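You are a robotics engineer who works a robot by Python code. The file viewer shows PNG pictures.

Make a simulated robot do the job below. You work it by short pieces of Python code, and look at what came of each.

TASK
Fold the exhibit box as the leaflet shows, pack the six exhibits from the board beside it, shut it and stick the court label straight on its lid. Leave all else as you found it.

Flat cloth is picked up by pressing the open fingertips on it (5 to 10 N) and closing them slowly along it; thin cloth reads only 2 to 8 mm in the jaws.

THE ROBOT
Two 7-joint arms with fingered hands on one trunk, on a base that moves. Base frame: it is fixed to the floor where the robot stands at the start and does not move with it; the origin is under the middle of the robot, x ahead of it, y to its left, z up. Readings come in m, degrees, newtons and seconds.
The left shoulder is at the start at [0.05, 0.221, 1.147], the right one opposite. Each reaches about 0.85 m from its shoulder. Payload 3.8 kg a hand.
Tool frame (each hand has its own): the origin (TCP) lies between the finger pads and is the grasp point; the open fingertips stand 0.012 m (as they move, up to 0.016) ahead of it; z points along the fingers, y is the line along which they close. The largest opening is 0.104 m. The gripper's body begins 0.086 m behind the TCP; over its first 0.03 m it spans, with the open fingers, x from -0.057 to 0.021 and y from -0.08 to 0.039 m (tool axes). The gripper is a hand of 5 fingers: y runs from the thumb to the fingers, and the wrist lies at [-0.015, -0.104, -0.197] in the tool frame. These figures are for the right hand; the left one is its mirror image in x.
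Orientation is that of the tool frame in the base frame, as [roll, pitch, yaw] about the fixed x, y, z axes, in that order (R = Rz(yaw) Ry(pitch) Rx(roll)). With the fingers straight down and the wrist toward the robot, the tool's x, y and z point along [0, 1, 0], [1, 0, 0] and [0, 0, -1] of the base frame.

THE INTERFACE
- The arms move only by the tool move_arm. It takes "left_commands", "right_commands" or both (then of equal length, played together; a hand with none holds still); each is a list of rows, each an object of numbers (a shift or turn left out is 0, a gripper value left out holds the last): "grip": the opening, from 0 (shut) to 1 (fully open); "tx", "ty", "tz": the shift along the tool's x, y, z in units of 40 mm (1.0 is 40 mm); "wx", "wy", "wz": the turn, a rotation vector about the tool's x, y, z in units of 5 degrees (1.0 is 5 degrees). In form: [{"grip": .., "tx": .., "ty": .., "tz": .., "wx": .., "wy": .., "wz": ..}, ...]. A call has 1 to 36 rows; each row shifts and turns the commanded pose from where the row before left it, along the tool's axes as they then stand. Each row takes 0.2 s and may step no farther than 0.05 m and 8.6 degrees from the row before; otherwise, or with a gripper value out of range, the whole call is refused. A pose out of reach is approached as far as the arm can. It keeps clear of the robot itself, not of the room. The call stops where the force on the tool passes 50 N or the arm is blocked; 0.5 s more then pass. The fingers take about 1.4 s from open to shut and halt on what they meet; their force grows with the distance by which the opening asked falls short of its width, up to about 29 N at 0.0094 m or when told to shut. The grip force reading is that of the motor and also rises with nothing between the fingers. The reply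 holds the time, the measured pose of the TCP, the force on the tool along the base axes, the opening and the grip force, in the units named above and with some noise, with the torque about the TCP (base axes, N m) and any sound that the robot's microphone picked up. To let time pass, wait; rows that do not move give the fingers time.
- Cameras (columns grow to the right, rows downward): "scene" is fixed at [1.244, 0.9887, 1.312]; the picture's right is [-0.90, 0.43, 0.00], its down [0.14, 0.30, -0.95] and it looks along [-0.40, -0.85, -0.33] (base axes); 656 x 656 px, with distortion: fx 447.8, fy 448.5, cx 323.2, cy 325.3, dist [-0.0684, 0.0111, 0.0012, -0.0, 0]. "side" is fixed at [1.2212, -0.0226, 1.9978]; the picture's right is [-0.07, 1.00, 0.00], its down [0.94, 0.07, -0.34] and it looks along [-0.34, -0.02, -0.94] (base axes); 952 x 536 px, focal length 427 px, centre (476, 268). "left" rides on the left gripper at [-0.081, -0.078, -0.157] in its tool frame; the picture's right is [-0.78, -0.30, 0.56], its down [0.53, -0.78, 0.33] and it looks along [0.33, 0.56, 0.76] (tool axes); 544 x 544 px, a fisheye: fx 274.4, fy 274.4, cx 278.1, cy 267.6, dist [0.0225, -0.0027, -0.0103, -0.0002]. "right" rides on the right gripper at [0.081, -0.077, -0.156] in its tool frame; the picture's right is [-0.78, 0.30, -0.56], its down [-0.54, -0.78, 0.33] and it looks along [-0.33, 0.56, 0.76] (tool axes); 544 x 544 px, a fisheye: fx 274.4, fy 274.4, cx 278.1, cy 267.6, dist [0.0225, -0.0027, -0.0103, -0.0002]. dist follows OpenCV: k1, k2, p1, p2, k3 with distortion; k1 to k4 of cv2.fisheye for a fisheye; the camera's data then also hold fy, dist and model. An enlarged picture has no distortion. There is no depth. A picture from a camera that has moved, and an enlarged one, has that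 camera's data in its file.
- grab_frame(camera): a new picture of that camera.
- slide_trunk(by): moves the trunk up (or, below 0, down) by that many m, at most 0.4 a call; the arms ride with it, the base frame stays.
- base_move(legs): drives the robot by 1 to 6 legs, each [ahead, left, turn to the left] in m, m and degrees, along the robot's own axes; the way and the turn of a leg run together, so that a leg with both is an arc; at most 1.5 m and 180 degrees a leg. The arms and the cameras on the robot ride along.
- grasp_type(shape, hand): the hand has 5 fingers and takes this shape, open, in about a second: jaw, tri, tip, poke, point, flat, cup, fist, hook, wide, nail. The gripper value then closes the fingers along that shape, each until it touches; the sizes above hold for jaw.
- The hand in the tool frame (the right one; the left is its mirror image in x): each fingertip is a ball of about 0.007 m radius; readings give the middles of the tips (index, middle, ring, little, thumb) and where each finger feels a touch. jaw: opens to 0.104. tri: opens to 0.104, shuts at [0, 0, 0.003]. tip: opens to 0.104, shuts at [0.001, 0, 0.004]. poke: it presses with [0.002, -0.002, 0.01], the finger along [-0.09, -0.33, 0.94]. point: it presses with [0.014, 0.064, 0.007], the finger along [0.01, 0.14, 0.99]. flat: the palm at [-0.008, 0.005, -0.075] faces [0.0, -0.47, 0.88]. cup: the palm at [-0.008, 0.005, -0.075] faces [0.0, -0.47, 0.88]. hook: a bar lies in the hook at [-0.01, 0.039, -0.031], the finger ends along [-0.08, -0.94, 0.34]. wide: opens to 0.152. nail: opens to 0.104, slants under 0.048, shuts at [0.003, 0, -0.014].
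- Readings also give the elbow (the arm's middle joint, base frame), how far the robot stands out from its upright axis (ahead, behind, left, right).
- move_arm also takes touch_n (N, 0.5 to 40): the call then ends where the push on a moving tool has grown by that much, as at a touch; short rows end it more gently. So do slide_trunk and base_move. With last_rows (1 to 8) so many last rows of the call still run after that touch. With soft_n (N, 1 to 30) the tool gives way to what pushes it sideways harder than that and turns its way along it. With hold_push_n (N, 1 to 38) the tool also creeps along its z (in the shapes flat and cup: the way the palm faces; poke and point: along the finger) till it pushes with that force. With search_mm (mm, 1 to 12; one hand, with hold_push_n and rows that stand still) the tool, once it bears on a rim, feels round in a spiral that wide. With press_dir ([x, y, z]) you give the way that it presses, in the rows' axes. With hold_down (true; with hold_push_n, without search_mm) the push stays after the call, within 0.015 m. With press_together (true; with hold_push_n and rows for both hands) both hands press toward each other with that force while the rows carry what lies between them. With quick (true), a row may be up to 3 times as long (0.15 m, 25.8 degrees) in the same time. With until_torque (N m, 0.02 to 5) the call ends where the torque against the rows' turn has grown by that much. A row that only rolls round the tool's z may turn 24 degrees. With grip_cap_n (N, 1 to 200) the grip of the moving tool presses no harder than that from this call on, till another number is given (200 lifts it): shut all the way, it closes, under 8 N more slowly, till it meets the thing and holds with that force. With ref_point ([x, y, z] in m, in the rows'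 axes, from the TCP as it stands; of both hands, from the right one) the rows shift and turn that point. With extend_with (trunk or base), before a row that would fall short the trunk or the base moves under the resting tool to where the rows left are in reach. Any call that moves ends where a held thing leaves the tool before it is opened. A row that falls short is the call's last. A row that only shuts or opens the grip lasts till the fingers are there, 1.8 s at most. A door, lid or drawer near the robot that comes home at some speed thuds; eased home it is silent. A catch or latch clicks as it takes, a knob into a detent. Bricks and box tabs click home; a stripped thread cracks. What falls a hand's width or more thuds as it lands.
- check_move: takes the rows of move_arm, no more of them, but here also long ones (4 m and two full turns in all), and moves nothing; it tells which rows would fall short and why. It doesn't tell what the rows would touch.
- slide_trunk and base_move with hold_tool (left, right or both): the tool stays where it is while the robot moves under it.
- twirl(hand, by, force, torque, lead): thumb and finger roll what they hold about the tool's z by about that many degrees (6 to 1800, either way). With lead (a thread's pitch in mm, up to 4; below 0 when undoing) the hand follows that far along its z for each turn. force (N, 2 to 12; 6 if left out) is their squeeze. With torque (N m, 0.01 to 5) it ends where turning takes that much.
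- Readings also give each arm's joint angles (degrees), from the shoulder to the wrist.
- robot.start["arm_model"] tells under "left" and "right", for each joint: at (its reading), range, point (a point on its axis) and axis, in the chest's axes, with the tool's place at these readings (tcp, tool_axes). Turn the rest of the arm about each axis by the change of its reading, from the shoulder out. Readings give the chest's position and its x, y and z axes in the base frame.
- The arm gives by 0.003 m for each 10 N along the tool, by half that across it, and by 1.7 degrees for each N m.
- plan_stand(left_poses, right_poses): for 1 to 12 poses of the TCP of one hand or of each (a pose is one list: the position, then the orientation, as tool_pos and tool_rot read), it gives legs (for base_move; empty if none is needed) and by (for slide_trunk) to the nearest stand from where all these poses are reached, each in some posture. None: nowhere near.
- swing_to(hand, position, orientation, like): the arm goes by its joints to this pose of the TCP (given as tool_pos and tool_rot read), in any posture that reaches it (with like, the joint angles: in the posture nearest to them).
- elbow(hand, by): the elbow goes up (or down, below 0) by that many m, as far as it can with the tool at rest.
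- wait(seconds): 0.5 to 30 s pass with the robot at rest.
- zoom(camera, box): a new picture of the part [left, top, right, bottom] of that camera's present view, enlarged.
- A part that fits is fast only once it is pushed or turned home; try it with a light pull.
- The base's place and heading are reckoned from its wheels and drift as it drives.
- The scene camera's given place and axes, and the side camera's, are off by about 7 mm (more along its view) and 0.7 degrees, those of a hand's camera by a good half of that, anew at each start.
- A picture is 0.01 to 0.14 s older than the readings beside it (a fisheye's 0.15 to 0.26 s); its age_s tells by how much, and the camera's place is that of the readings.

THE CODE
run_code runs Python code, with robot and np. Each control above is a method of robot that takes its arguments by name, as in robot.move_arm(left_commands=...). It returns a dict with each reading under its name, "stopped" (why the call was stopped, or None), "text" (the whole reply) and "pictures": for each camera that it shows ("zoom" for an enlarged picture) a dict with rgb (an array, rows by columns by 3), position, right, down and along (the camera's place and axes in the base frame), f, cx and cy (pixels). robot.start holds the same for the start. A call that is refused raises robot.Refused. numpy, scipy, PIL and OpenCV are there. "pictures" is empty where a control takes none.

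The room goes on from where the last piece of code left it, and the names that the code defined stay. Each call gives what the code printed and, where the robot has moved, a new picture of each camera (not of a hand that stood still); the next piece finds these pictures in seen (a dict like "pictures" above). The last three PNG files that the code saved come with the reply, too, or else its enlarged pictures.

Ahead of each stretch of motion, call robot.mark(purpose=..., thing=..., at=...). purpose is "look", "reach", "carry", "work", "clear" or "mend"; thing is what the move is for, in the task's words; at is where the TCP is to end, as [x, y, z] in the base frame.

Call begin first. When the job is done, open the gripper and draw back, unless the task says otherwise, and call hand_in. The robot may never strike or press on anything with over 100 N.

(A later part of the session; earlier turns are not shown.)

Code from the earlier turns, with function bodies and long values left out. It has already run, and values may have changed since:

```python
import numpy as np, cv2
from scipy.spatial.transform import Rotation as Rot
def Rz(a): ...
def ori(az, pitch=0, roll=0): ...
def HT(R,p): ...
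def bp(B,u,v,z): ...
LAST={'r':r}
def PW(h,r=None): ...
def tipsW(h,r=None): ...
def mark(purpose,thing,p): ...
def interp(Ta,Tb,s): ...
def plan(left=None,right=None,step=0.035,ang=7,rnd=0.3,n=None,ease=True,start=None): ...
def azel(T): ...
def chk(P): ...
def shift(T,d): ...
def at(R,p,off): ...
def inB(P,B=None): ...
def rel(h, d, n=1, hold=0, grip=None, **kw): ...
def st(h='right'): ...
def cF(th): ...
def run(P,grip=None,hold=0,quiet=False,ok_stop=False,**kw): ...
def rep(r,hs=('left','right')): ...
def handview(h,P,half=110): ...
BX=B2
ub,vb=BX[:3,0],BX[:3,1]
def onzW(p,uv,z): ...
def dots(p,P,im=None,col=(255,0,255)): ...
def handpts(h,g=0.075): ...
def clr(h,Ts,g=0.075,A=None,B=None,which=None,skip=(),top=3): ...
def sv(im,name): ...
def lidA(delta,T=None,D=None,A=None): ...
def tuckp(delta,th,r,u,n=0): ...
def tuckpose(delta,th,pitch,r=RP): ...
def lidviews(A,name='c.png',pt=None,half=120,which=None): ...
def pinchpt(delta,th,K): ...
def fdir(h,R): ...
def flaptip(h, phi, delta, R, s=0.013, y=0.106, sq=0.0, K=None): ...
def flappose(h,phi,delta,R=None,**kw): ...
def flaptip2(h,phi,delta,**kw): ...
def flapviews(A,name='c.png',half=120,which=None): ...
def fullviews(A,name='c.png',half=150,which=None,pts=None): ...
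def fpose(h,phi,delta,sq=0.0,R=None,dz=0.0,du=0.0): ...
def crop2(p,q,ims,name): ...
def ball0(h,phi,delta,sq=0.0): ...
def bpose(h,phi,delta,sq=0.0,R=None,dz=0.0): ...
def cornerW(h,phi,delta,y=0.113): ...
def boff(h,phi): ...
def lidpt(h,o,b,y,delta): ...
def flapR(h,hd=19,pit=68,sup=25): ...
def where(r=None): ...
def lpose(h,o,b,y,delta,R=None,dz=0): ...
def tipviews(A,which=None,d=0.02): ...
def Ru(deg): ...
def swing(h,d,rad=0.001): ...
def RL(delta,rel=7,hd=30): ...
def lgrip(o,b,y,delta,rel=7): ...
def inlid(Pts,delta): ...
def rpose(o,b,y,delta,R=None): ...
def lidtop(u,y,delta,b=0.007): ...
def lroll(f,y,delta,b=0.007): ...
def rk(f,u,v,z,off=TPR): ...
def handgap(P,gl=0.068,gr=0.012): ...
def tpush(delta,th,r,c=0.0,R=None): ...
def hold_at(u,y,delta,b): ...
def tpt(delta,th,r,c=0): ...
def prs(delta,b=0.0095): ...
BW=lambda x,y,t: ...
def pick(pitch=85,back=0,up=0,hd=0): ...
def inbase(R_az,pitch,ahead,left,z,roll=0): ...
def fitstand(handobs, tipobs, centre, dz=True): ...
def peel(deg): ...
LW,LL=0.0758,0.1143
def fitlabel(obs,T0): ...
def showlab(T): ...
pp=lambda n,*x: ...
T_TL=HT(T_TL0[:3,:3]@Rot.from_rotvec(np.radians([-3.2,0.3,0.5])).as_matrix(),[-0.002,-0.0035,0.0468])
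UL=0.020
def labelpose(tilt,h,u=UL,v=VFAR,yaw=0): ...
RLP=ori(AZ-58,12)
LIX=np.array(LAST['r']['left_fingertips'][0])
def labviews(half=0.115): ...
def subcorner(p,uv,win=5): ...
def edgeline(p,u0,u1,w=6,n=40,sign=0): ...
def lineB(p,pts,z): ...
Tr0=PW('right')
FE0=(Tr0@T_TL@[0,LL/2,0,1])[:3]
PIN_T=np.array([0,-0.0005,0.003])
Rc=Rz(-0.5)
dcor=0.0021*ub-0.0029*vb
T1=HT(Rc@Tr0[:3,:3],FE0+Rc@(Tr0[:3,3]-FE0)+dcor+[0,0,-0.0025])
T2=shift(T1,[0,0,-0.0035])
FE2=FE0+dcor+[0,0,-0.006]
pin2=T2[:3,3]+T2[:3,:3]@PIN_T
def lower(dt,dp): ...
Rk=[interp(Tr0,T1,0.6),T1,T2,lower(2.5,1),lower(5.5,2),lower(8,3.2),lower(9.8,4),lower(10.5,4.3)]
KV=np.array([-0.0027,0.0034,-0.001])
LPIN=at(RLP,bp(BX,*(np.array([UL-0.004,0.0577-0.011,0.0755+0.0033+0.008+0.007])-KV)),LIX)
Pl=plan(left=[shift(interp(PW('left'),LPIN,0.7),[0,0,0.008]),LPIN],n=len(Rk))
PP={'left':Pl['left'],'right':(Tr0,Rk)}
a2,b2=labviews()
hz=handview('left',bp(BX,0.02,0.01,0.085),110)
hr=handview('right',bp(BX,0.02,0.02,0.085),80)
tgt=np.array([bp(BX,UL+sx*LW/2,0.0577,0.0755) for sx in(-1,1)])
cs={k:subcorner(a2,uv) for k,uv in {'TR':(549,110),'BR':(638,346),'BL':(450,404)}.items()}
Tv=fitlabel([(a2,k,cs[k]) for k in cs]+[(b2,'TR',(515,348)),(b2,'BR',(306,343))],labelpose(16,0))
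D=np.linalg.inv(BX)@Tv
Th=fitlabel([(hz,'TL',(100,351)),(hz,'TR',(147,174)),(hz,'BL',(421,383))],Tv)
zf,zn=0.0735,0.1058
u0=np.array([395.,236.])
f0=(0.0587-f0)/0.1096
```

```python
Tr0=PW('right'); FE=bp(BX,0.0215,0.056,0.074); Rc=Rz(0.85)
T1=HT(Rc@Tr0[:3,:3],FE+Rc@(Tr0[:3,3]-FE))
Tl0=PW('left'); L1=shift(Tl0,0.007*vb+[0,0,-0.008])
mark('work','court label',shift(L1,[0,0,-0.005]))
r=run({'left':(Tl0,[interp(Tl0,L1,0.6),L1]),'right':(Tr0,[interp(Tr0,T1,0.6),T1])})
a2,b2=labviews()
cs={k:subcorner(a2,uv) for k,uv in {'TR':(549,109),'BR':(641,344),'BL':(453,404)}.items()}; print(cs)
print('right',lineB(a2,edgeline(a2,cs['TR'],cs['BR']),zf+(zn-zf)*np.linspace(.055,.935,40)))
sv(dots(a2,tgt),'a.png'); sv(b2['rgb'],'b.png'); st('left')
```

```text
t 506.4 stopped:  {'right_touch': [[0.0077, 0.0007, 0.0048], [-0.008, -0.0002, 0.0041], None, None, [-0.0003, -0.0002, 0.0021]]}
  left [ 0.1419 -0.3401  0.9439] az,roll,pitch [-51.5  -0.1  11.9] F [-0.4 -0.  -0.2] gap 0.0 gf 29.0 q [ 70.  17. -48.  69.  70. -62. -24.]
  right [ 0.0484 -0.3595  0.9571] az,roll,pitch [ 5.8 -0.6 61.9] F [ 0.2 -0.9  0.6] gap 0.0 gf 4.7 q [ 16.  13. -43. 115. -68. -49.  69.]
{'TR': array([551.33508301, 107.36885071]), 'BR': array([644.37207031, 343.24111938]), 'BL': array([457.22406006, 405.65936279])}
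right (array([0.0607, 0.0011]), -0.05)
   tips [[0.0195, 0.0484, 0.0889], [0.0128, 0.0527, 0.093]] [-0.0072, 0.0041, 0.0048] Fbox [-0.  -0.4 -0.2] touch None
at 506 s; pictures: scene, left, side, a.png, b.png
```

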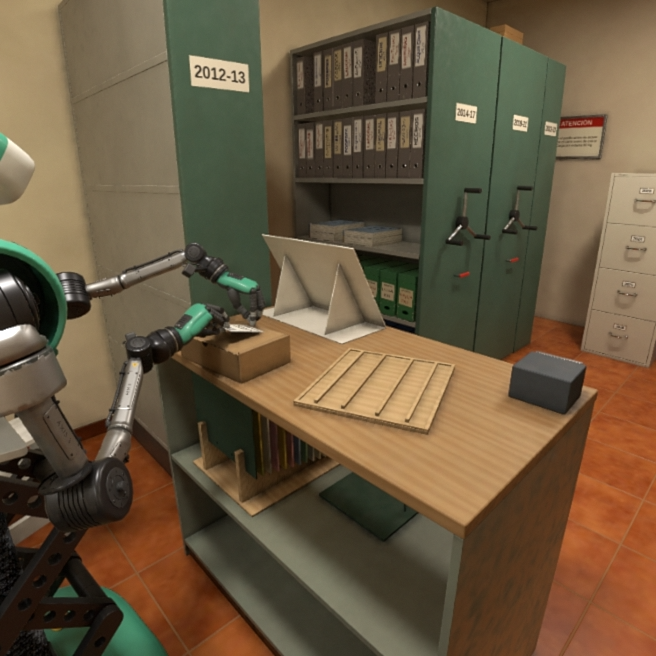

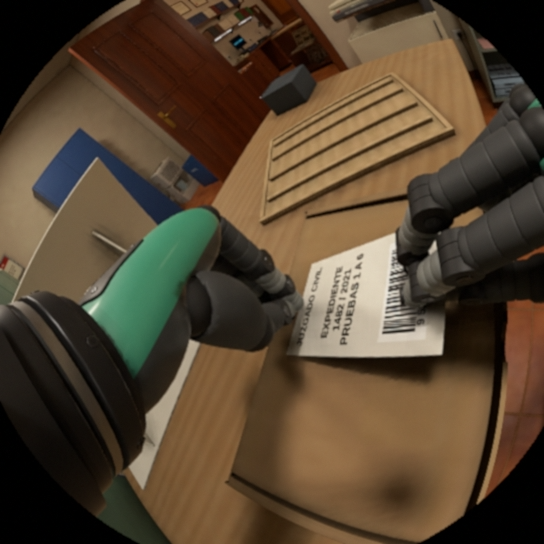

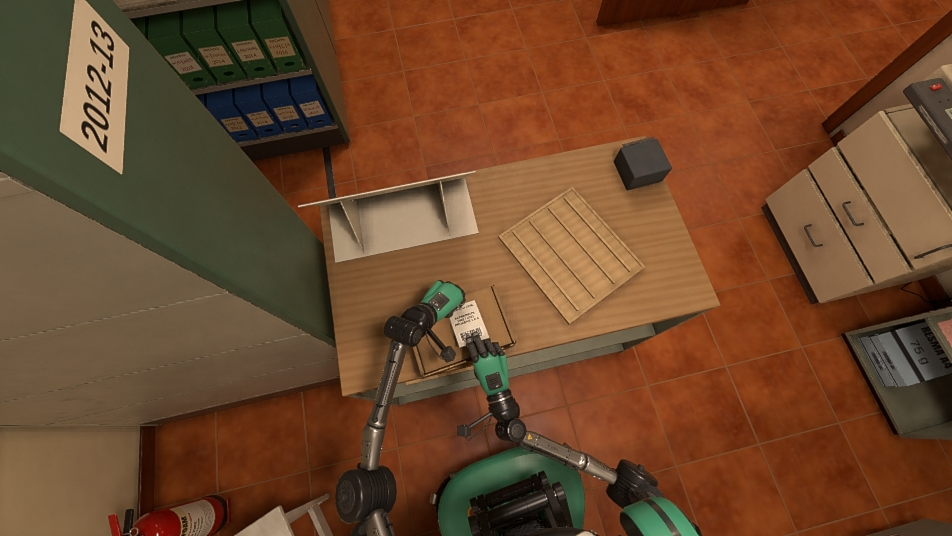

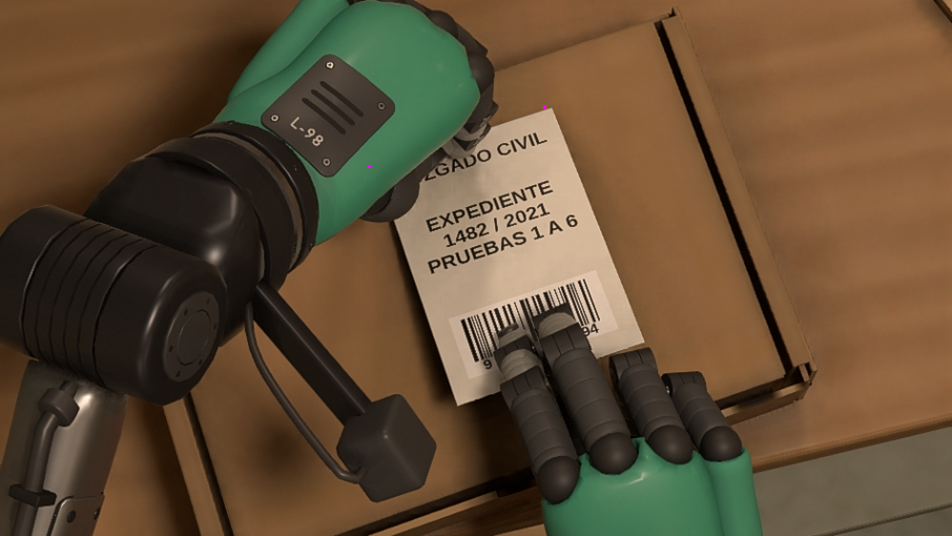

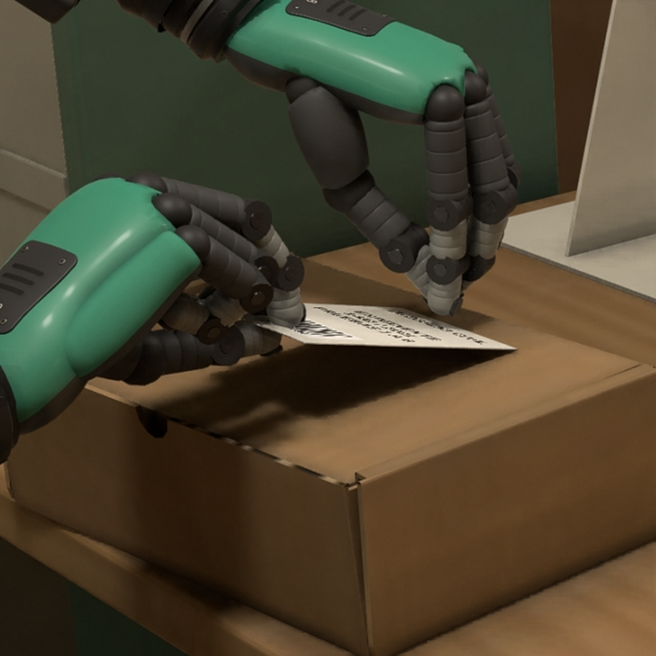

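```python
mark('work','court label',shift(PW('left'),[0,0,-0.005]))
r=rel('left',[0,0,0],n=6,hold_push_n=4,hold_down=True,press_dir=[float(x) for x in PW('left')[:3,:3].T@[0,0,-1.0]]); st('left')
a2,b2=labviews()
cs={k:subcorner(a2,uv) for k,uv in {'TR':(551,107),'BR':(644,343),'BL':(457,405)}.items()}; print(cs)
print('right',lineB(a2,edgeline(a2,cs['TR'],cs['BR']),zf+(zn-zf)*np.linspace(.055,.935,40)))
sv(dots(a2,tgt),'a.png'); sv(b2['rgb'],'b.png'); st('right')
```

```text
t 507.7 stopped:  {'left_mean force': [-0.18, -0.2, 0.91], 'left_still pressing with': 4, 'right_mean force': [-0.26, -0.01, 0.34], 'right_touch': [[0.0082, -0.0001, 0.0051], [-0.0079, 0.0002, 0.0036], None, None, [0.0, -0.0005, 0.0022]]}
  left [ 0.1424 -0.3409  0.9371] az,roll,pitch [-51.4  -0.1  12.2] F [ 0.1 -0.   3.8] gap 0.0 gf 28.9 q [ 69.  17. -48.  69.  70. -62. -24.]
   tips [[0.0203, 0.0488, 0.0821], [0.0136, 0.053, 0.0863]] [-0.0072, 0.0041, 0.0048] Fbox [0.  0.1 3.8] touch None
{'TR': array([551.39654541, 107.69405365]), 'BR': array([644.36981201, 340.43640137]), 'BL': array([457.36782837, 406.43597412])}
right (array([0.0607, 0.0016]), -0.04)
   tips [[0.0129, -0.0374, 0.1077], [0.0202, -0.0438, 0.0992]] [0.0078, 0.0044, 0.0044] Fbox [ 0.4  0.3 -0.1] touch [[0.0082, -0.0001, 0.0051], [-0.0079, 0.0002, 0.0036], None, None, [0.0, -0.0005, 0.0022]]
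at 508 s; pictures: scene, left, side, a.png, b.png
```

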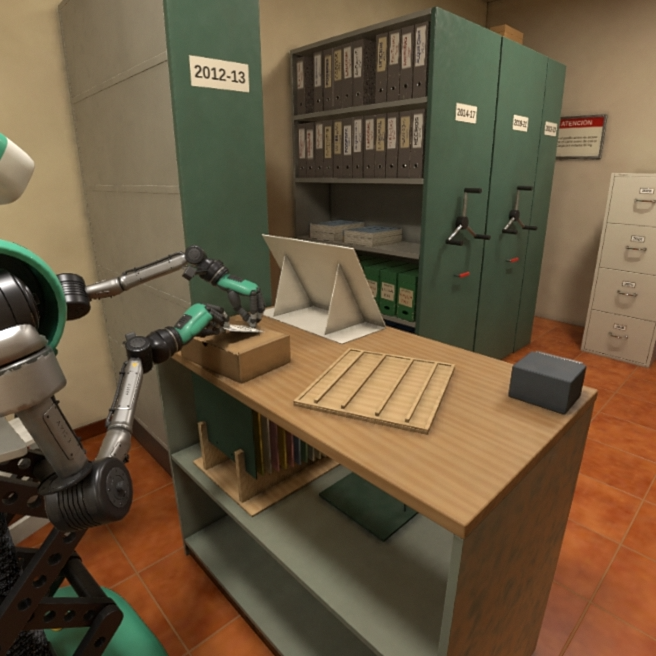

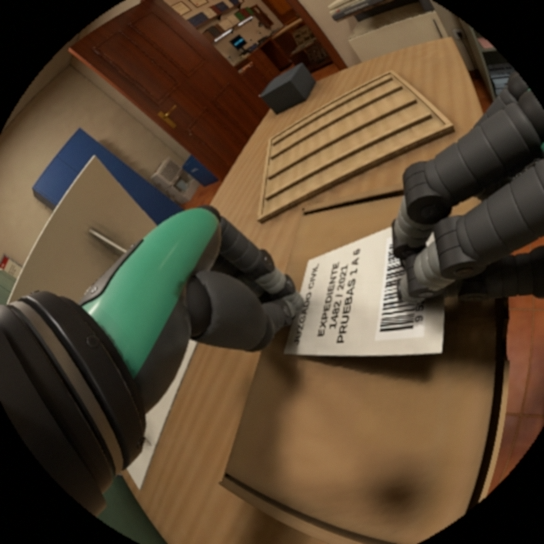

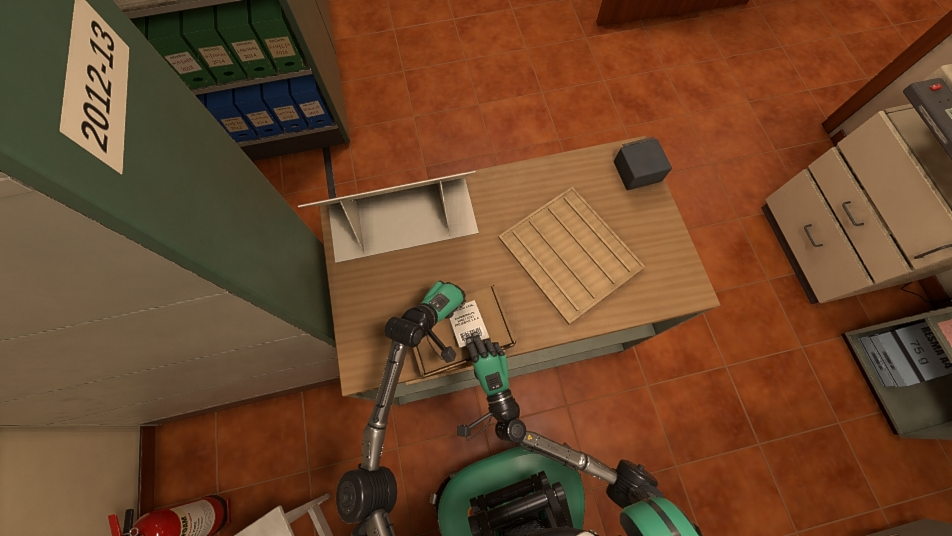

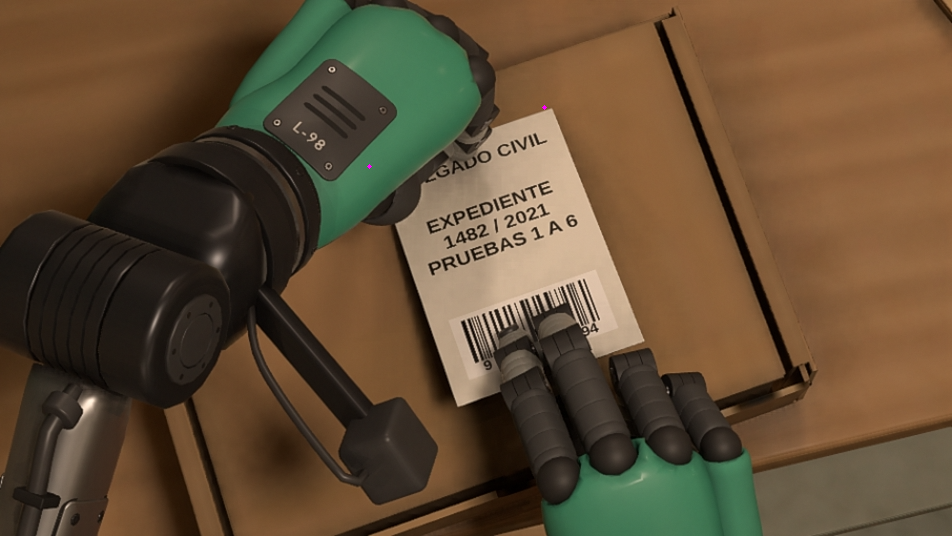

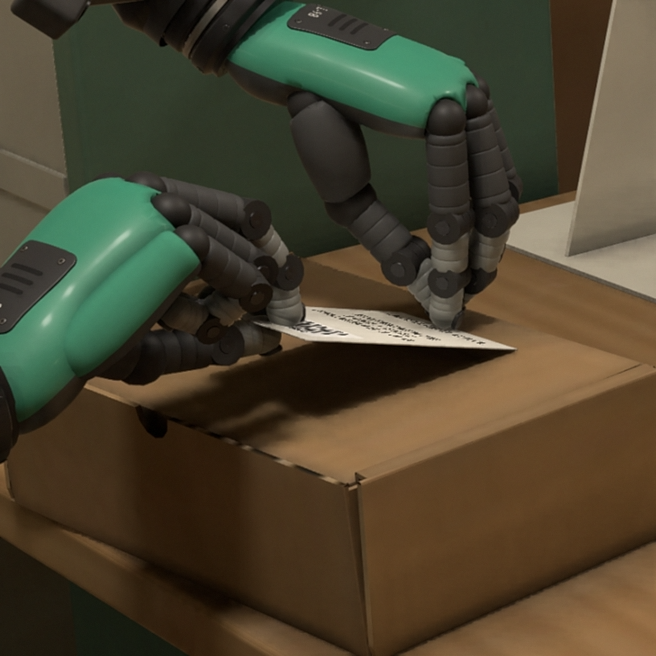

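```python
Tr0=PW('right')
Rk=[Tr0,shift(Tr0,-0.002*vb),shift(Tr0,-0.009*vb+[0,0,-0.001]),shift(Tr0,-0.018*vb+[0,0,0.0]),shift(Tr0,-0.028*vb+[0,0,0.004]),shift(Tr0,-0.035*vb+[0,0,0.012])]
mark('clear','court label',Rk[-1])
r=robot.move_arm(right_commands=[dict(grip=0.075)]); LAST['r']=r; rep(r,['right']); st('right'); st('left')
r=run({'right':(Tr0,Rk[1:])},hold=1); st('right'); st('left')
a2,b2=labviews(); hz=handview('left',bp(BX,0.02,0.0,0.075),110); hr=handview('right',bp(BX,0.02,0.0,0.078),80)
sv(dots(a2,tgt),'a.png'); sv(b2['rgb'],'b.png'); sv(np.hstack([p['rgb'] for p in (hz,hr)]),'c.png')
```

```text
t 509.1 stopped:  {'left_mean force': [-0.02, -0.33, 3.26], 'left_still pressing with': 4, 'right_mean force': [0.12, -0.09, -0.15]}
  right [ 0.0482 -0.3595  0.9573] az,roll,pitch [ 5.9 -0.5 62.1] F [ 0.2  0.3 -0.4] gap 0.0045 gf 0.1 q [ 16.  13. -43. 115. -68. -49.  69.]
   tips [[0.0106, -0.0354, 0.1126], [0.021, -0.0458, 0.0952]] [0.01, 0.0096, 0.004] Fbox [-0.3  0.2 -0.4] touch None
   tips [[0.0204, 0.0488, 0.082], [0.0137, 0.0531, 0.0862]] [-0.0072, 0.0041, 0.0048] Fbox [ 0.  -0.5  3.8] touch None
t 511.4 stopped:  {'left_still pressing with': 4}
  right [ 0.0131 -0.3643  0.9705] az,roll,pitch [ 5.9 -0.5 62.1] F [ 0.6 -0.9 -0.7] gap 0.0073 gf 0.0 q [ 12.  14. -45. 122. -68. -51.  66.]
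   tips [[0.0127, -0.0705, 0.1269], [0.0215, -0.0823, 0.1071]] [0.009, 0.0107, 0.0038] Fbox [ 0.9  0.5 -0.7] touch None
   tips [[0.021, 0.0497, 0.0814], [0.0143, 0.054, 0.0856]] [-0.0072, 0.0041, 0.0048] Fbox [ 0.8 -0.6  4.9] touch None
at 511 s; pictures: scene, right, side, a.png, b.png, c.png
```

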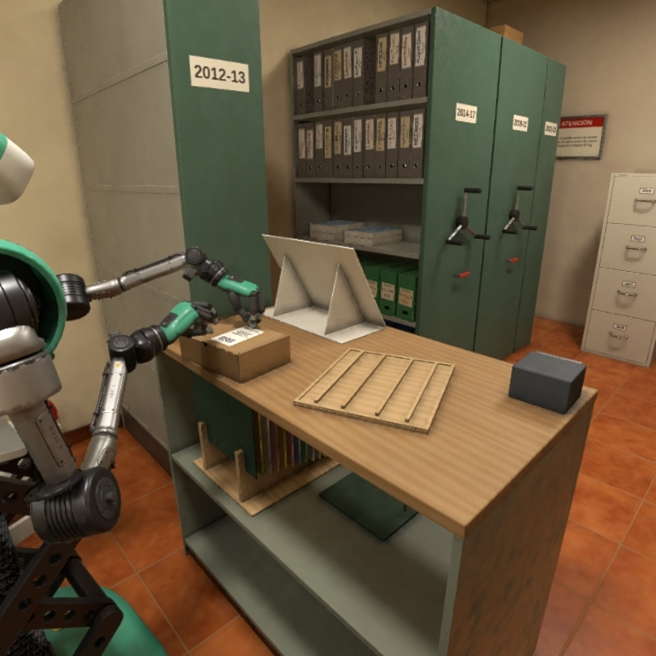

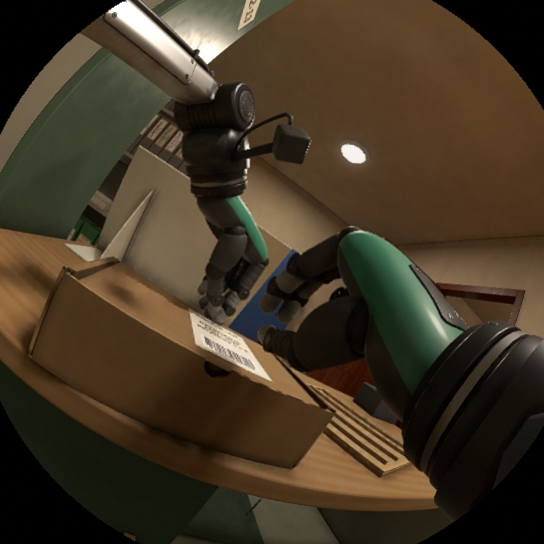

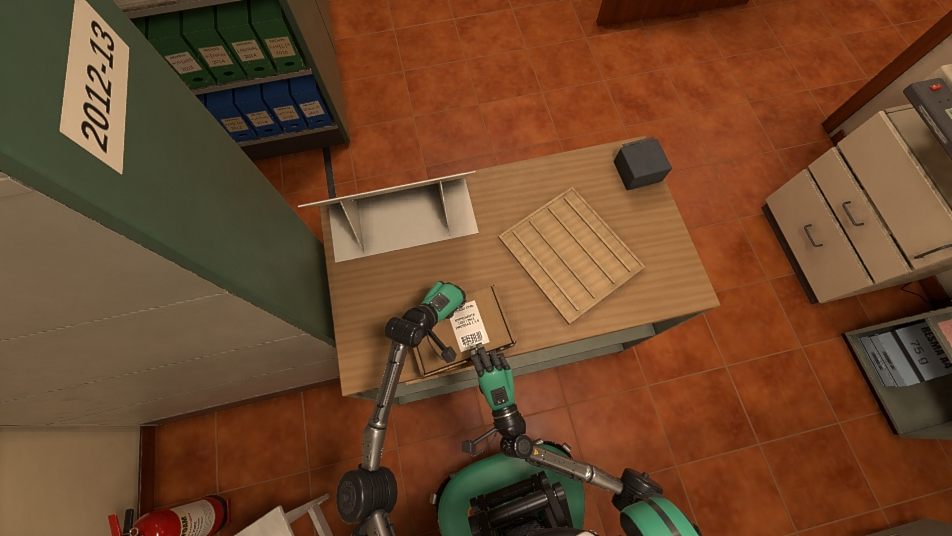

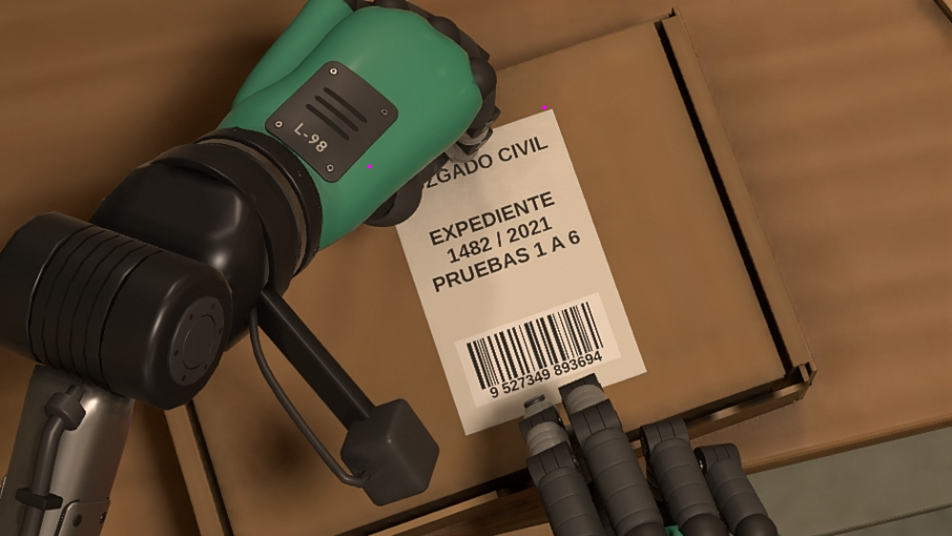

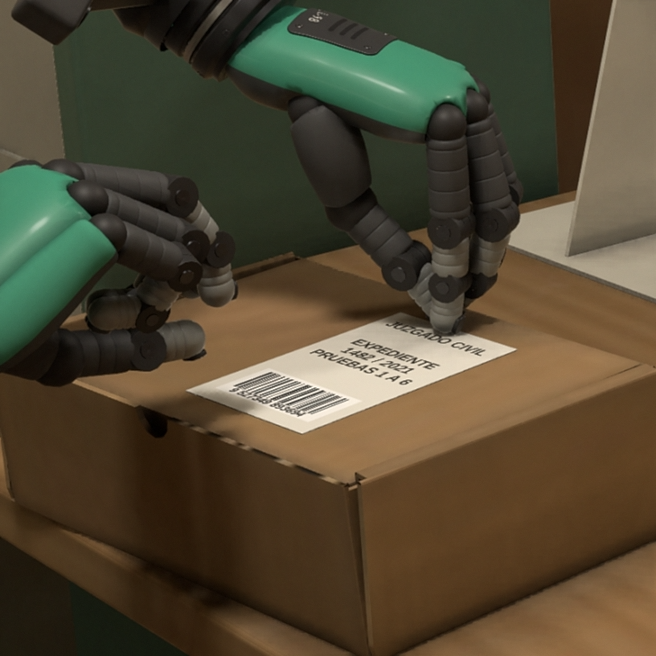

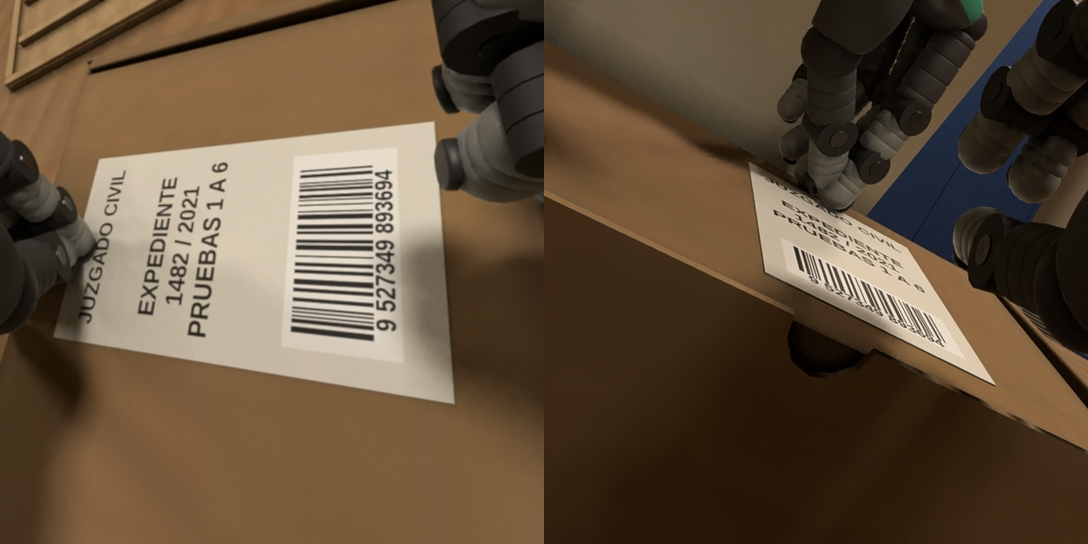

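```python
a2,b2=labviews()
st('left'); st('right')
```

```text
   tips [[0.021, 0.0497, 0.0814], [0.0143, 0.054, 0.0856]] [-0.0072, 0.0041, 0.0048] Fbox [ 0.8 -0.6  4.9] touch None
   tips [[0.0127, -0.0705, 0.1269], [0.0215, -0.0823, 0.1071]] [0.009, 0.0107, 0.0038] Fbox [ 0.9  0.5 -0.7] touch None
at 511 s; pictures: 1048_zoom.png, 1049_zoom.png
```

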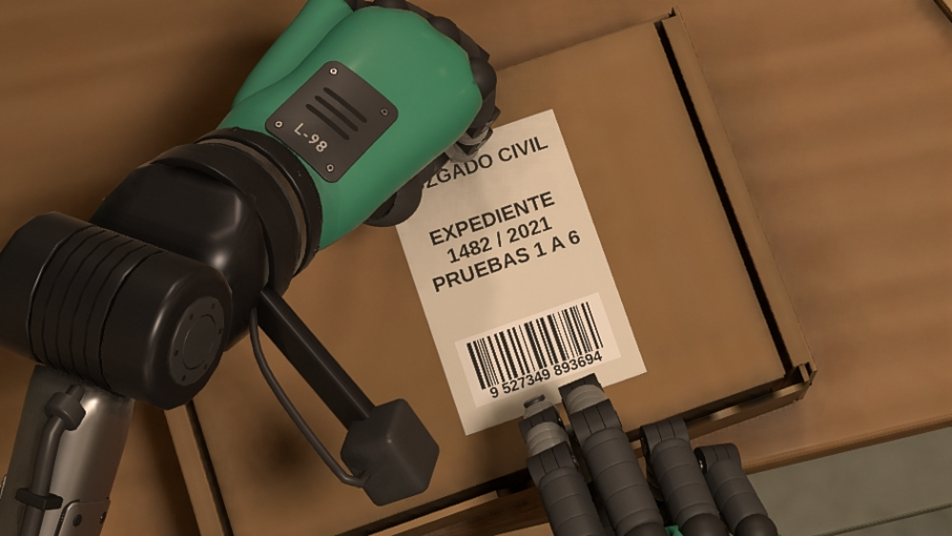

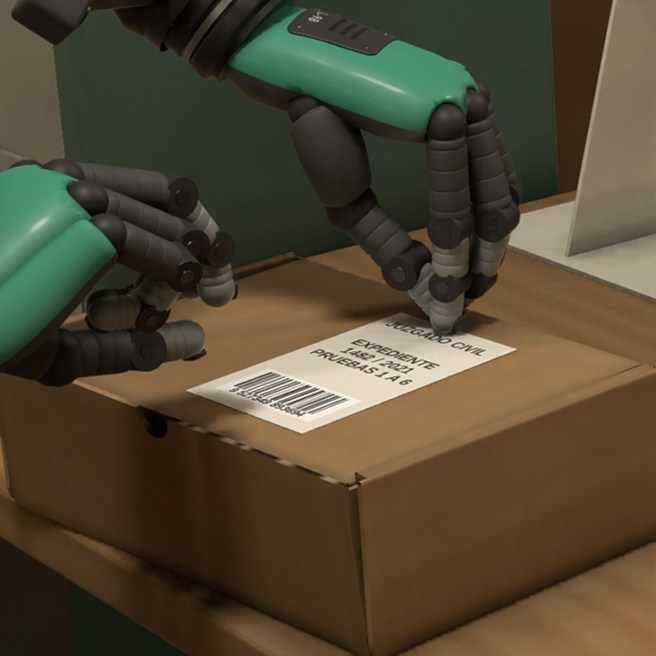

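```python
z=0.0735
print('label right',lineB(a2,edgeline(a2,(552,109),(647,372)),z))
print('label left',lineB(a2,edgeline(a2,(398,232),(466,435)),z))
print('label bottom',lineB(a2,edgeline(a2,(466,435),(522,417)),z), lineB(a2,np.vstack([edgeline(a2,(466,435),(520,417)),edgeline(a2,(606,387),(647,372))]),z))
print('lid right edge',lineB(a2,edgeline(a2,(656,27),(786,372),w=4,sign=0),z))
print('lid back edge',lineB(a2,edgeline(a2,(502,68),(654,22),w=4),z))
print('scene label right',lineB(b2,edgeline(b2,(303,433),(517,349),w=4),z))
print('scene label bottom',lineB(b2,edgeline(b2,(186,391),(303,433),w=4),z))
print('scene label left',lineB(b2,edgeline(b2,(186,391),(395,312),w=4),z))
for u in [(552,109),(647,372),(466,435)]:
    print(inB(onzW(a2,subcorner(a2,u),BX[2,3]+z)).round(4))
```

```text
label right (array([ 0.0605, -0.0017]), -0.16)
label left (array([-0.0156, -0.0153]), -0.03)
label bottom (array([-0.0038, -0.0582]), -0.18) (array([ 0.0238, -0.0581]), 0.03)
lid right edge (array([ 0.1126, -0.0019]), -0.23)
lid back edge (array([0.0784, 0.0792]), -0.5)
scene label right (array([ 0.0658, -0.0048]), 3.65)
scene label bottom (array([ 0.0345, -0.0632]), 0.11)
scene label left (array([-0.0098, -0.0089]), 3.92)
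[[0.0606 0.0567 0.0735]]
[[ 0.0605 -0.058   0.0735]]
[[-0.0155 -0.0582  0.0735]]
at 511 s; pictures: none, as the robot has not moved
```

```python
print(np.round(LAST['r']['right_fingertips'],4).tolist()); print(np.round(LAST['r']['left_fingertips'],4).tolist())
print(np.round(inB(tipsW('left')),4).tolist())
nm,Pp,Rr=handpts('right',0.0)
for n_,p_,r_ in zip(nm,Pp,Rr): print(n_,np.round(p_,3),r_,end=' | ')
print()
TL=PW('left')
for az in (5.9,20,35):
  for pit in (5,15,25,35):
    out=[]
    for uv in [(0.023,-0.04),(-0.005,-0.048),(0.05,-0.048),(0.023,0.0),(0.0,0.0),(0.05,0.0)]:
        T=at(ori(az,pit),bp(BX,*uv,0.081),[0,-0.004,0.003])
        out.append(handgap({'left':(TL,[TL]),'right':(T,[T])},0.0,0.0))
    print(az,pit,out)
```

```text
[[0.009, 0.0107, 0.0038], [-0.0074, 0.0112, 0.0043], [-0.0255, -0.007, -0.0565], [-0.0362, -0.0083, -0.0619], [0.0003, -0.0124, 0.0027]]
[[-0.0072, 0.0041, 0.0048], [0.0103, 0.0012, 0.003], [0.0274, 0.0037, 0.0001], [0.0432, 0.0054, -0.012], [0.0, 0.0017, 0.0]]
[[0.021, 0.0497, 0.0814], [0.0089, 0.0627, 0.0825], [0.0012, 0.0781, 0.0859], [-0.008, 0.091, 0.0981], [0.0143, 0.054, 0.0856]]
itip [0.007 0.    0.003] 0.008 | ipip [ 0.004  0.026 -0.038] 0.011 | imcp [ 0.004  0.03  -0.08 ] 0.012 | mtip [-0.011  0.     0.004] 0.008 | mpip [-0.011  0.034 -0.04 ] 0.011 | mmcp [-0.013  0.03  -0.08 ] 0.012 | rtip [-0.028  0.     0.   ] 0.008 | rpip [-0.028  0.031 -0.04 ] 0.011 | rmcp [-0.03   0.025 -0.08 ] 0.012 | ltip [-0.043  0.    -0.016] 0.008 | lmcp [-0.046  0.02  -0.08 ] 0.012 | ttip [ 0.    -0.     0.003] 0.009 | tmid [ 0.   -0.03 -0.04] 0.012 | tbase [ 0.003 -0.05  -0.09 ] 0.02 | palm [-0.016 -0.02  -0.11 ] 0.04 | flange [-0.015 -0.07  -0.15 ] 0.04 | wrist [-0.015 -0.104 -0.197] 0.05 | cam [ 0.081 -0.077 -0.156] 0.022 | 
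5.9 5 [(0.015, 'cam', 'cam'), (-0.008, 'cam', 'palm'), (0.018, 'cam', 'cam'), (-0.015, 'cam', 'cam'), (-0.013, 'palm', 'imcp'), (-0.026, 'cam', 'cam')]
5.9 15 [(0.021, 'cam', 'palm'), (-0.001, 'cam', 'palm'), (0.042, 'cam', 'cam'), (0.001, 'cam', 'cam'), (-0.006, 'palm', 'imcp'), (-0.005, 'cam', 'cam')]
5.9 25 [(0.029, 'cam', 'palm'), (0.012, 'cam', 'palm'), (0.054, 'cam', 'palm'), (0.02, 'palm', 'imcp'), (0.006, 'palm', 'imcp'), (0.022, 'cam', 'cam')]
5.9 35 [(0.041, 'cam', 'palm'), (0.025, 'cam', 'imcp'), (0.063, 'cam', 'imcp'), (0.028, 'itip', 'ttip'), (0.014, 'cam', 'palm'), (0.035, 'itip', 'itip')]
20 5 [(0.024, 'cam', 'palm'), (-0.003, 'cam', 'palm'), (0.039, 'cam', 'cam'), (-0.012, 'cam', 'cam'), (-0.016, 'palm', 'imcp'), (-0.002, 'cam', 'cam')]
20 15 [(0.029, 'cam', 'palm'), (0.006, 'cam', 'palm'), (0.055, 'cam', 'palm'), (0.01, 'palm', 'imcp'), (-0.006, 'palm', 'imcp'), (0.018, 'ipip', 'mpip')]
20 25 [(0.04, 'cam', 'palm'), (0.019, 'cam', 'palm'), (0.065, 'cam', 'imcp'), (0.019, 'ipip', 'mpip'), (0.007, 'tmid', 'ipip'), (0.028, 'ipip', 'mpip')]
20 35 [(0.046, 'cam', 'imcp'), (0.027, 'cam', 'imcp'), (0.067, 'cam', 'imcp'), (0.028, 'itip', 'ttip'), (0.016, 'tmid', 'ipip'), (0.037, 'itip', 'itip')]
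35 5 [(0.024, 'palm', 'imcp'), (0.002, 'cam', 'palm'), (0.046, 'palm', 'imcp'), (-0.003, 'ipip', 'rpip'), (-0.017, 'palm', 'imcp'), (0.005, 'ipip', 'mpip')]
35 15 [(0.038, 'cam', 'palm'), (0.013, 'cam', 'palm'), (0.059, 'ipip', 'rpip'), (0.005, 'ipip', 'rpip'), (-0.006, 'palm', 'imcp'), (0.014, 'ipip', 'mpip')]
35 25 [(0.047, 'cam', 'imcp'), (0.027, 'cam', 'palm'), (0.066, 'cam', 'imcp'), (0.014, 'ipip', 'rpip'), (0.008, 'tmid', 'mpip'), (0.024, 'ipip', 'mpip')]
35 35 [(0.05, 'cam', 'imcp'), (0.03, 'cam', 'imcp'), (0.071, 'cam', 'imcp'), (0.024, 'ipip', 'rpip'), (0.016, 'tmid', 'mpip'), (0.034, 'ipip', 'mpip')]
at 511 s; pictures: none, as the robot has not moved
```

```python
RR=ori(12,33); OFF=[0,-0.008,0.003]
T1=at(RR,bp(BX,0.023,-0.034,0.088),OFF)
Tm=shift(interp(PW('right'),T1,0.6),[0,0,0.006])
P=plan(right=[Tm,T1],step=0.03,ang=6); chk(P)
print(handgap({'left':(TL,[TL]*len(P['right'][1])),'right':P['right']},0.0,0.0))
mark('reach','court label',T1)
run(P,grip={'right':0.0},grip_cap_n=20); st('right')
mark('work','court label',shift(T1,[0,0,-0.008]))
rel('right',[0,0,-0.014],n=4,touch_n=2.5); st('right')
r=rel('right',[0,0,0],n=8,hold_push_n=10,press_dir=[float(x) for x in PW('right')[:3,:3].T@[0,0,-1]],hold_down=True); st('right'); st('left'); print(r['text'][-900:])
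a2,b2=labviews()
```

```text
right: every row is in reach
right fingertips at the last pose, as now bent (base frame): [[0.966, -0.06, 0.948], [0.959, -0.044, 0.948], [0.995, -0.009, 0.989], [0.994, 0.003, 0.994], [0.98, -0.043, 0.937]]
(0.031, 'cam', 'imcp')
t 513.3 stopped:  {'left_still pressing with': 4}
  right [ 0.0604 -0.3581  0.9448] az,roll,pitch [11.9  0.1 32.8] F [-0.1  0.7 -0.3] gap 0.0001 gf 20.0 q [ 29.  12. -38. 117. -17. -69.  38.]
   tips [[0.0099, -0.0258, 0.0926], [0.0184, -0.0308, 0.0915]] [0.0101, 0.0049, 0.0043] Fbox [-0.8 -0.1 -0.3] touch None
t 514.9 stopped: stopped in row 4 (right hand): the force on the tool changed by as much as was asked; the  {'left_still pressing with': 4}
  right [ 0.063  -0.3584  0.935 ] az,roll,pitch [12.   0.1 33. ] F [ 0.4 -0.1  0.8] gap 0.0001 gf 19.9 q [ 28.  12. -38. 116. -18. -67.  39.]
   tips [[0.0105, -0.0232, 0.0829], [0.0191, -0.0278, 0.0827]] [0.0101, 0.0049, 0.0043] Fbox [0.1 0.4 0.8] touch None
t 516.6 stopped:  {'left_mean force': [-1.01, -0.14, 3.54], 'left_still pressing with': 4, 'right_mean force': [1.59, 2.24, 7.64], 'right_still pressing with': 10}
  right [ 0.0611 -0.3597  0.933 ] az,roll,pitch [12.   0.3 33.6] F [-1.8 -1.9  8.9] gap 0.0001 gf 20.6 q [ 27.  13. -38. 116. -19. -66.  40.]
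   tips [[0.0118, -0.0253, 0.0816], [0.0195, -0.0286, 0.0822]] [0.0098, 0.0052, 0.0037] Fbox [ 1.7 -1.9  8.9] touch None
   tips [[0.0199, 0.0485, 0.081], [0.0132, 0.0527, 0.0852]] [-0.0072, 0.0041, 0.0048] Fbox [1.3 0.4 4.6] touch None
t_elbow: [1.3125, -0.2537, 1.031]
right_tool_pos: [0.9731, -0.0456, 0.933]
right_tool_rot: [146.4, -0.3, -65.2]
right_force: [1.3, 2.2, 8.9]
right_mean force: [1.59, 2.24, 7.64]
right_still pressing with: 10
right_ft_torque: [-0.03, 0.0, 0.01]
right_finger_gap: 0.0001
right_gripper_force: 20.6
right_shape: tri
right_fingertips: [[0.0098, 0.0052, 0.0037], [-0.0066, 0.0037, 0.0038], [-0.0245, -0.0043, -0.0658], [-0.0372, -0.0052, -0.071], [0.0025, 0.0022, 0.001]]
right_joint angles: [27.3, 12.8, -38.2, 116.5, -18.9, -66.0, 39.6]
right_elbow: [1.2654, 0.3142, 0.8869]
right joints allow a turn about the tool's z of: [50.0, -250.0]
trunk travel left (down, up): [-0.23, 0.227]
robot x, y, heading: [1.5134, 0.1143, -161.3]
stands out: [0.703, 0.376, 0.364, 0.36]
chest position: [1.5039, 0.114, 1.1563]
chest axes: [[-0.9364, -0.3244, -0.134], [0.3274, -0.9449, 0.0003], [-0.1267, -0.0436, 0.991]]
at 517 s; pictures: scene, right, side, 1054_zoom.png, 1055_zoom.png
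```

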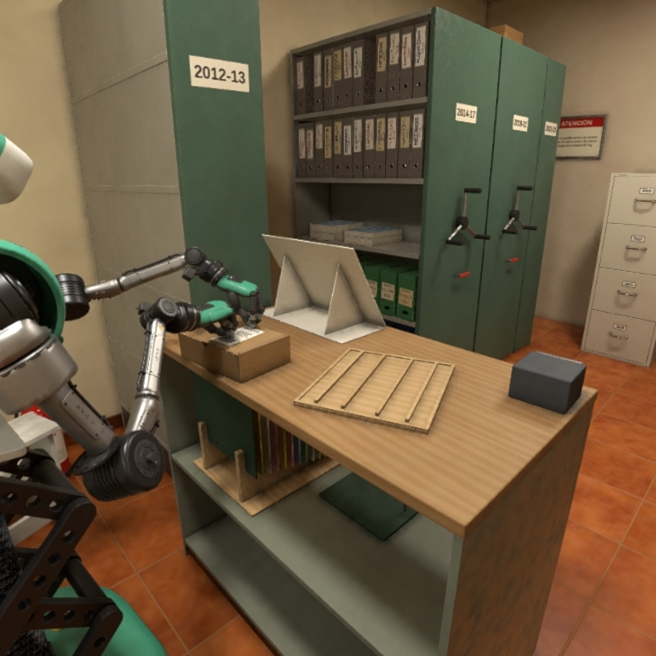

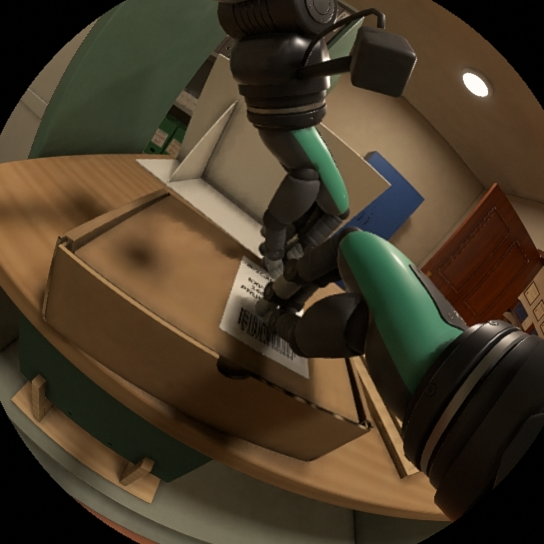

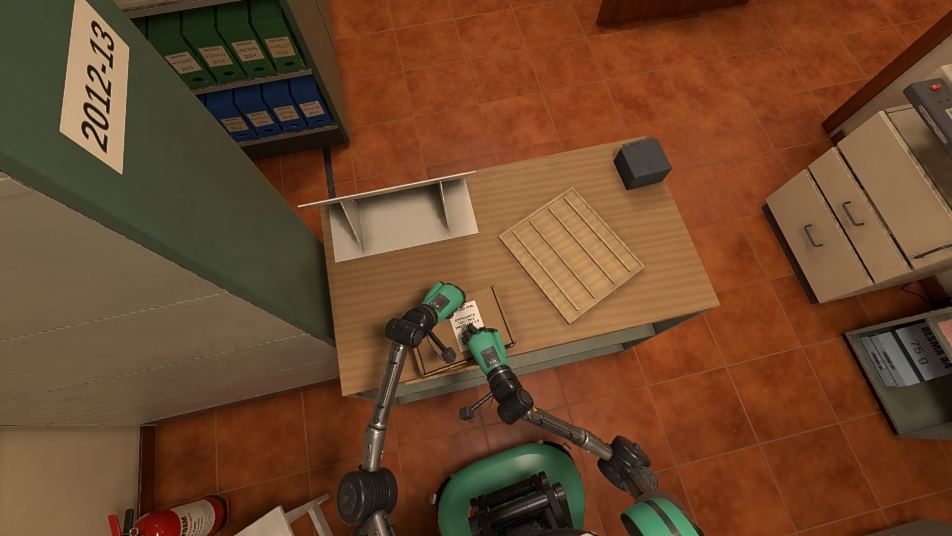

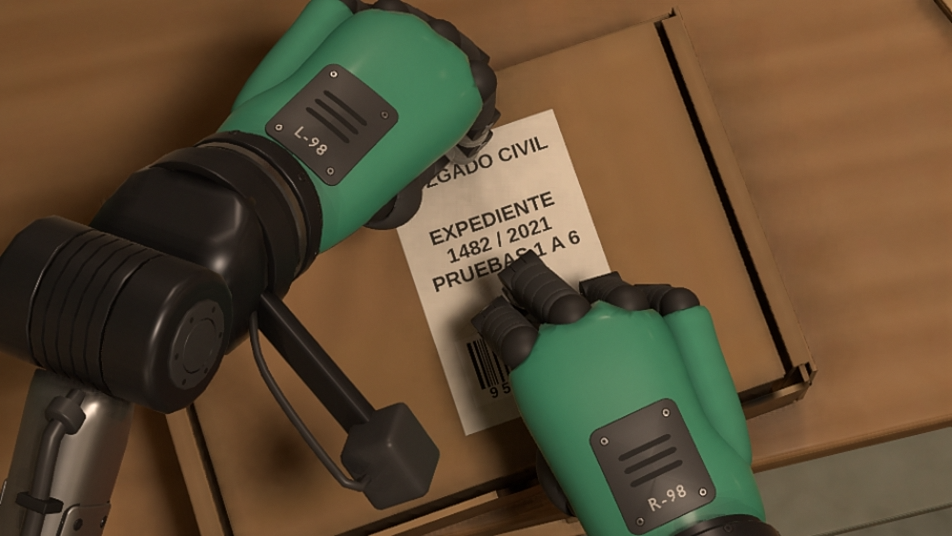

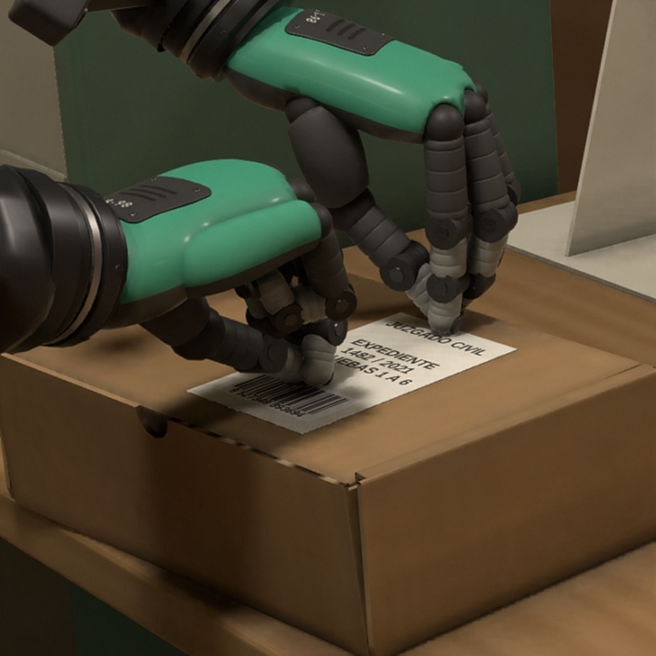

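```python
TR_=PW('right'); TL=PW('left')
ub=BX[:3,0]; vb=BX[:3,1]
for uv in [(0.05,0.046),(0.05,0.02),(0.0,0.02),(0.0,0.045),(0.02,0.01)]:
    T=shift(TL,ub*(uv[0]-0.02)+vb*(uv[1]-0.0485))
    print(uv,handgap({'left':(T,[T]),'right':(TR_,[TR_])},0.0,0.0))
d=ub*0.03+vb*(-0.002)
mark('work','court label',shift(TL,d))
r=rel('left',d,n=5,hold_push_n=6,press_dir=[float(x) for x in PW('left')[:3,:3].T@[0,0,-1]]); st('left'); st('right')
a2,b2=labviews()
```

```text
(0.05, 0.046) (0.022, 'cam', 'palm')
(0.05, 0.02) (0.013, 'tmid', 'ipip')
(0.0, 0.02) (0.035, 'itip', 'itip')
(0.0, 0.045) (0.059, 'itip', 'itip')
(0.02, 0.01) (0.02, 'itip', 'ttip')
t 518.1 stopped:  {'right_still pressing with': 10}
  left [ 0.1419 -0.3719  0.9372] az,roll,pitch [-51.5   0.1  12.2] F [-0.2  0.   5.2] gap 0.0 gf 29.3 q [ 70.  13. -49.  67.  67. -60. -22.]
   tips [[0.0487, 0.0461, 0.0825], [0.0427, 0.0514, 0.087]] [-0.005, 0.0028, 0.0042] Fbox [-0.1 -0.2  5.2] touch None
   tips [[0.0118, -0.0254, 0.0814], [0.0195, -0.0286, 0.082]] [0.0098, 0.0052, 0.0037] Fbox [ 2.  -3.4  9.6] touch None
at 518 s; pictures: scene, left, side, 1058_zoom.png, 1059_zoom.png
```

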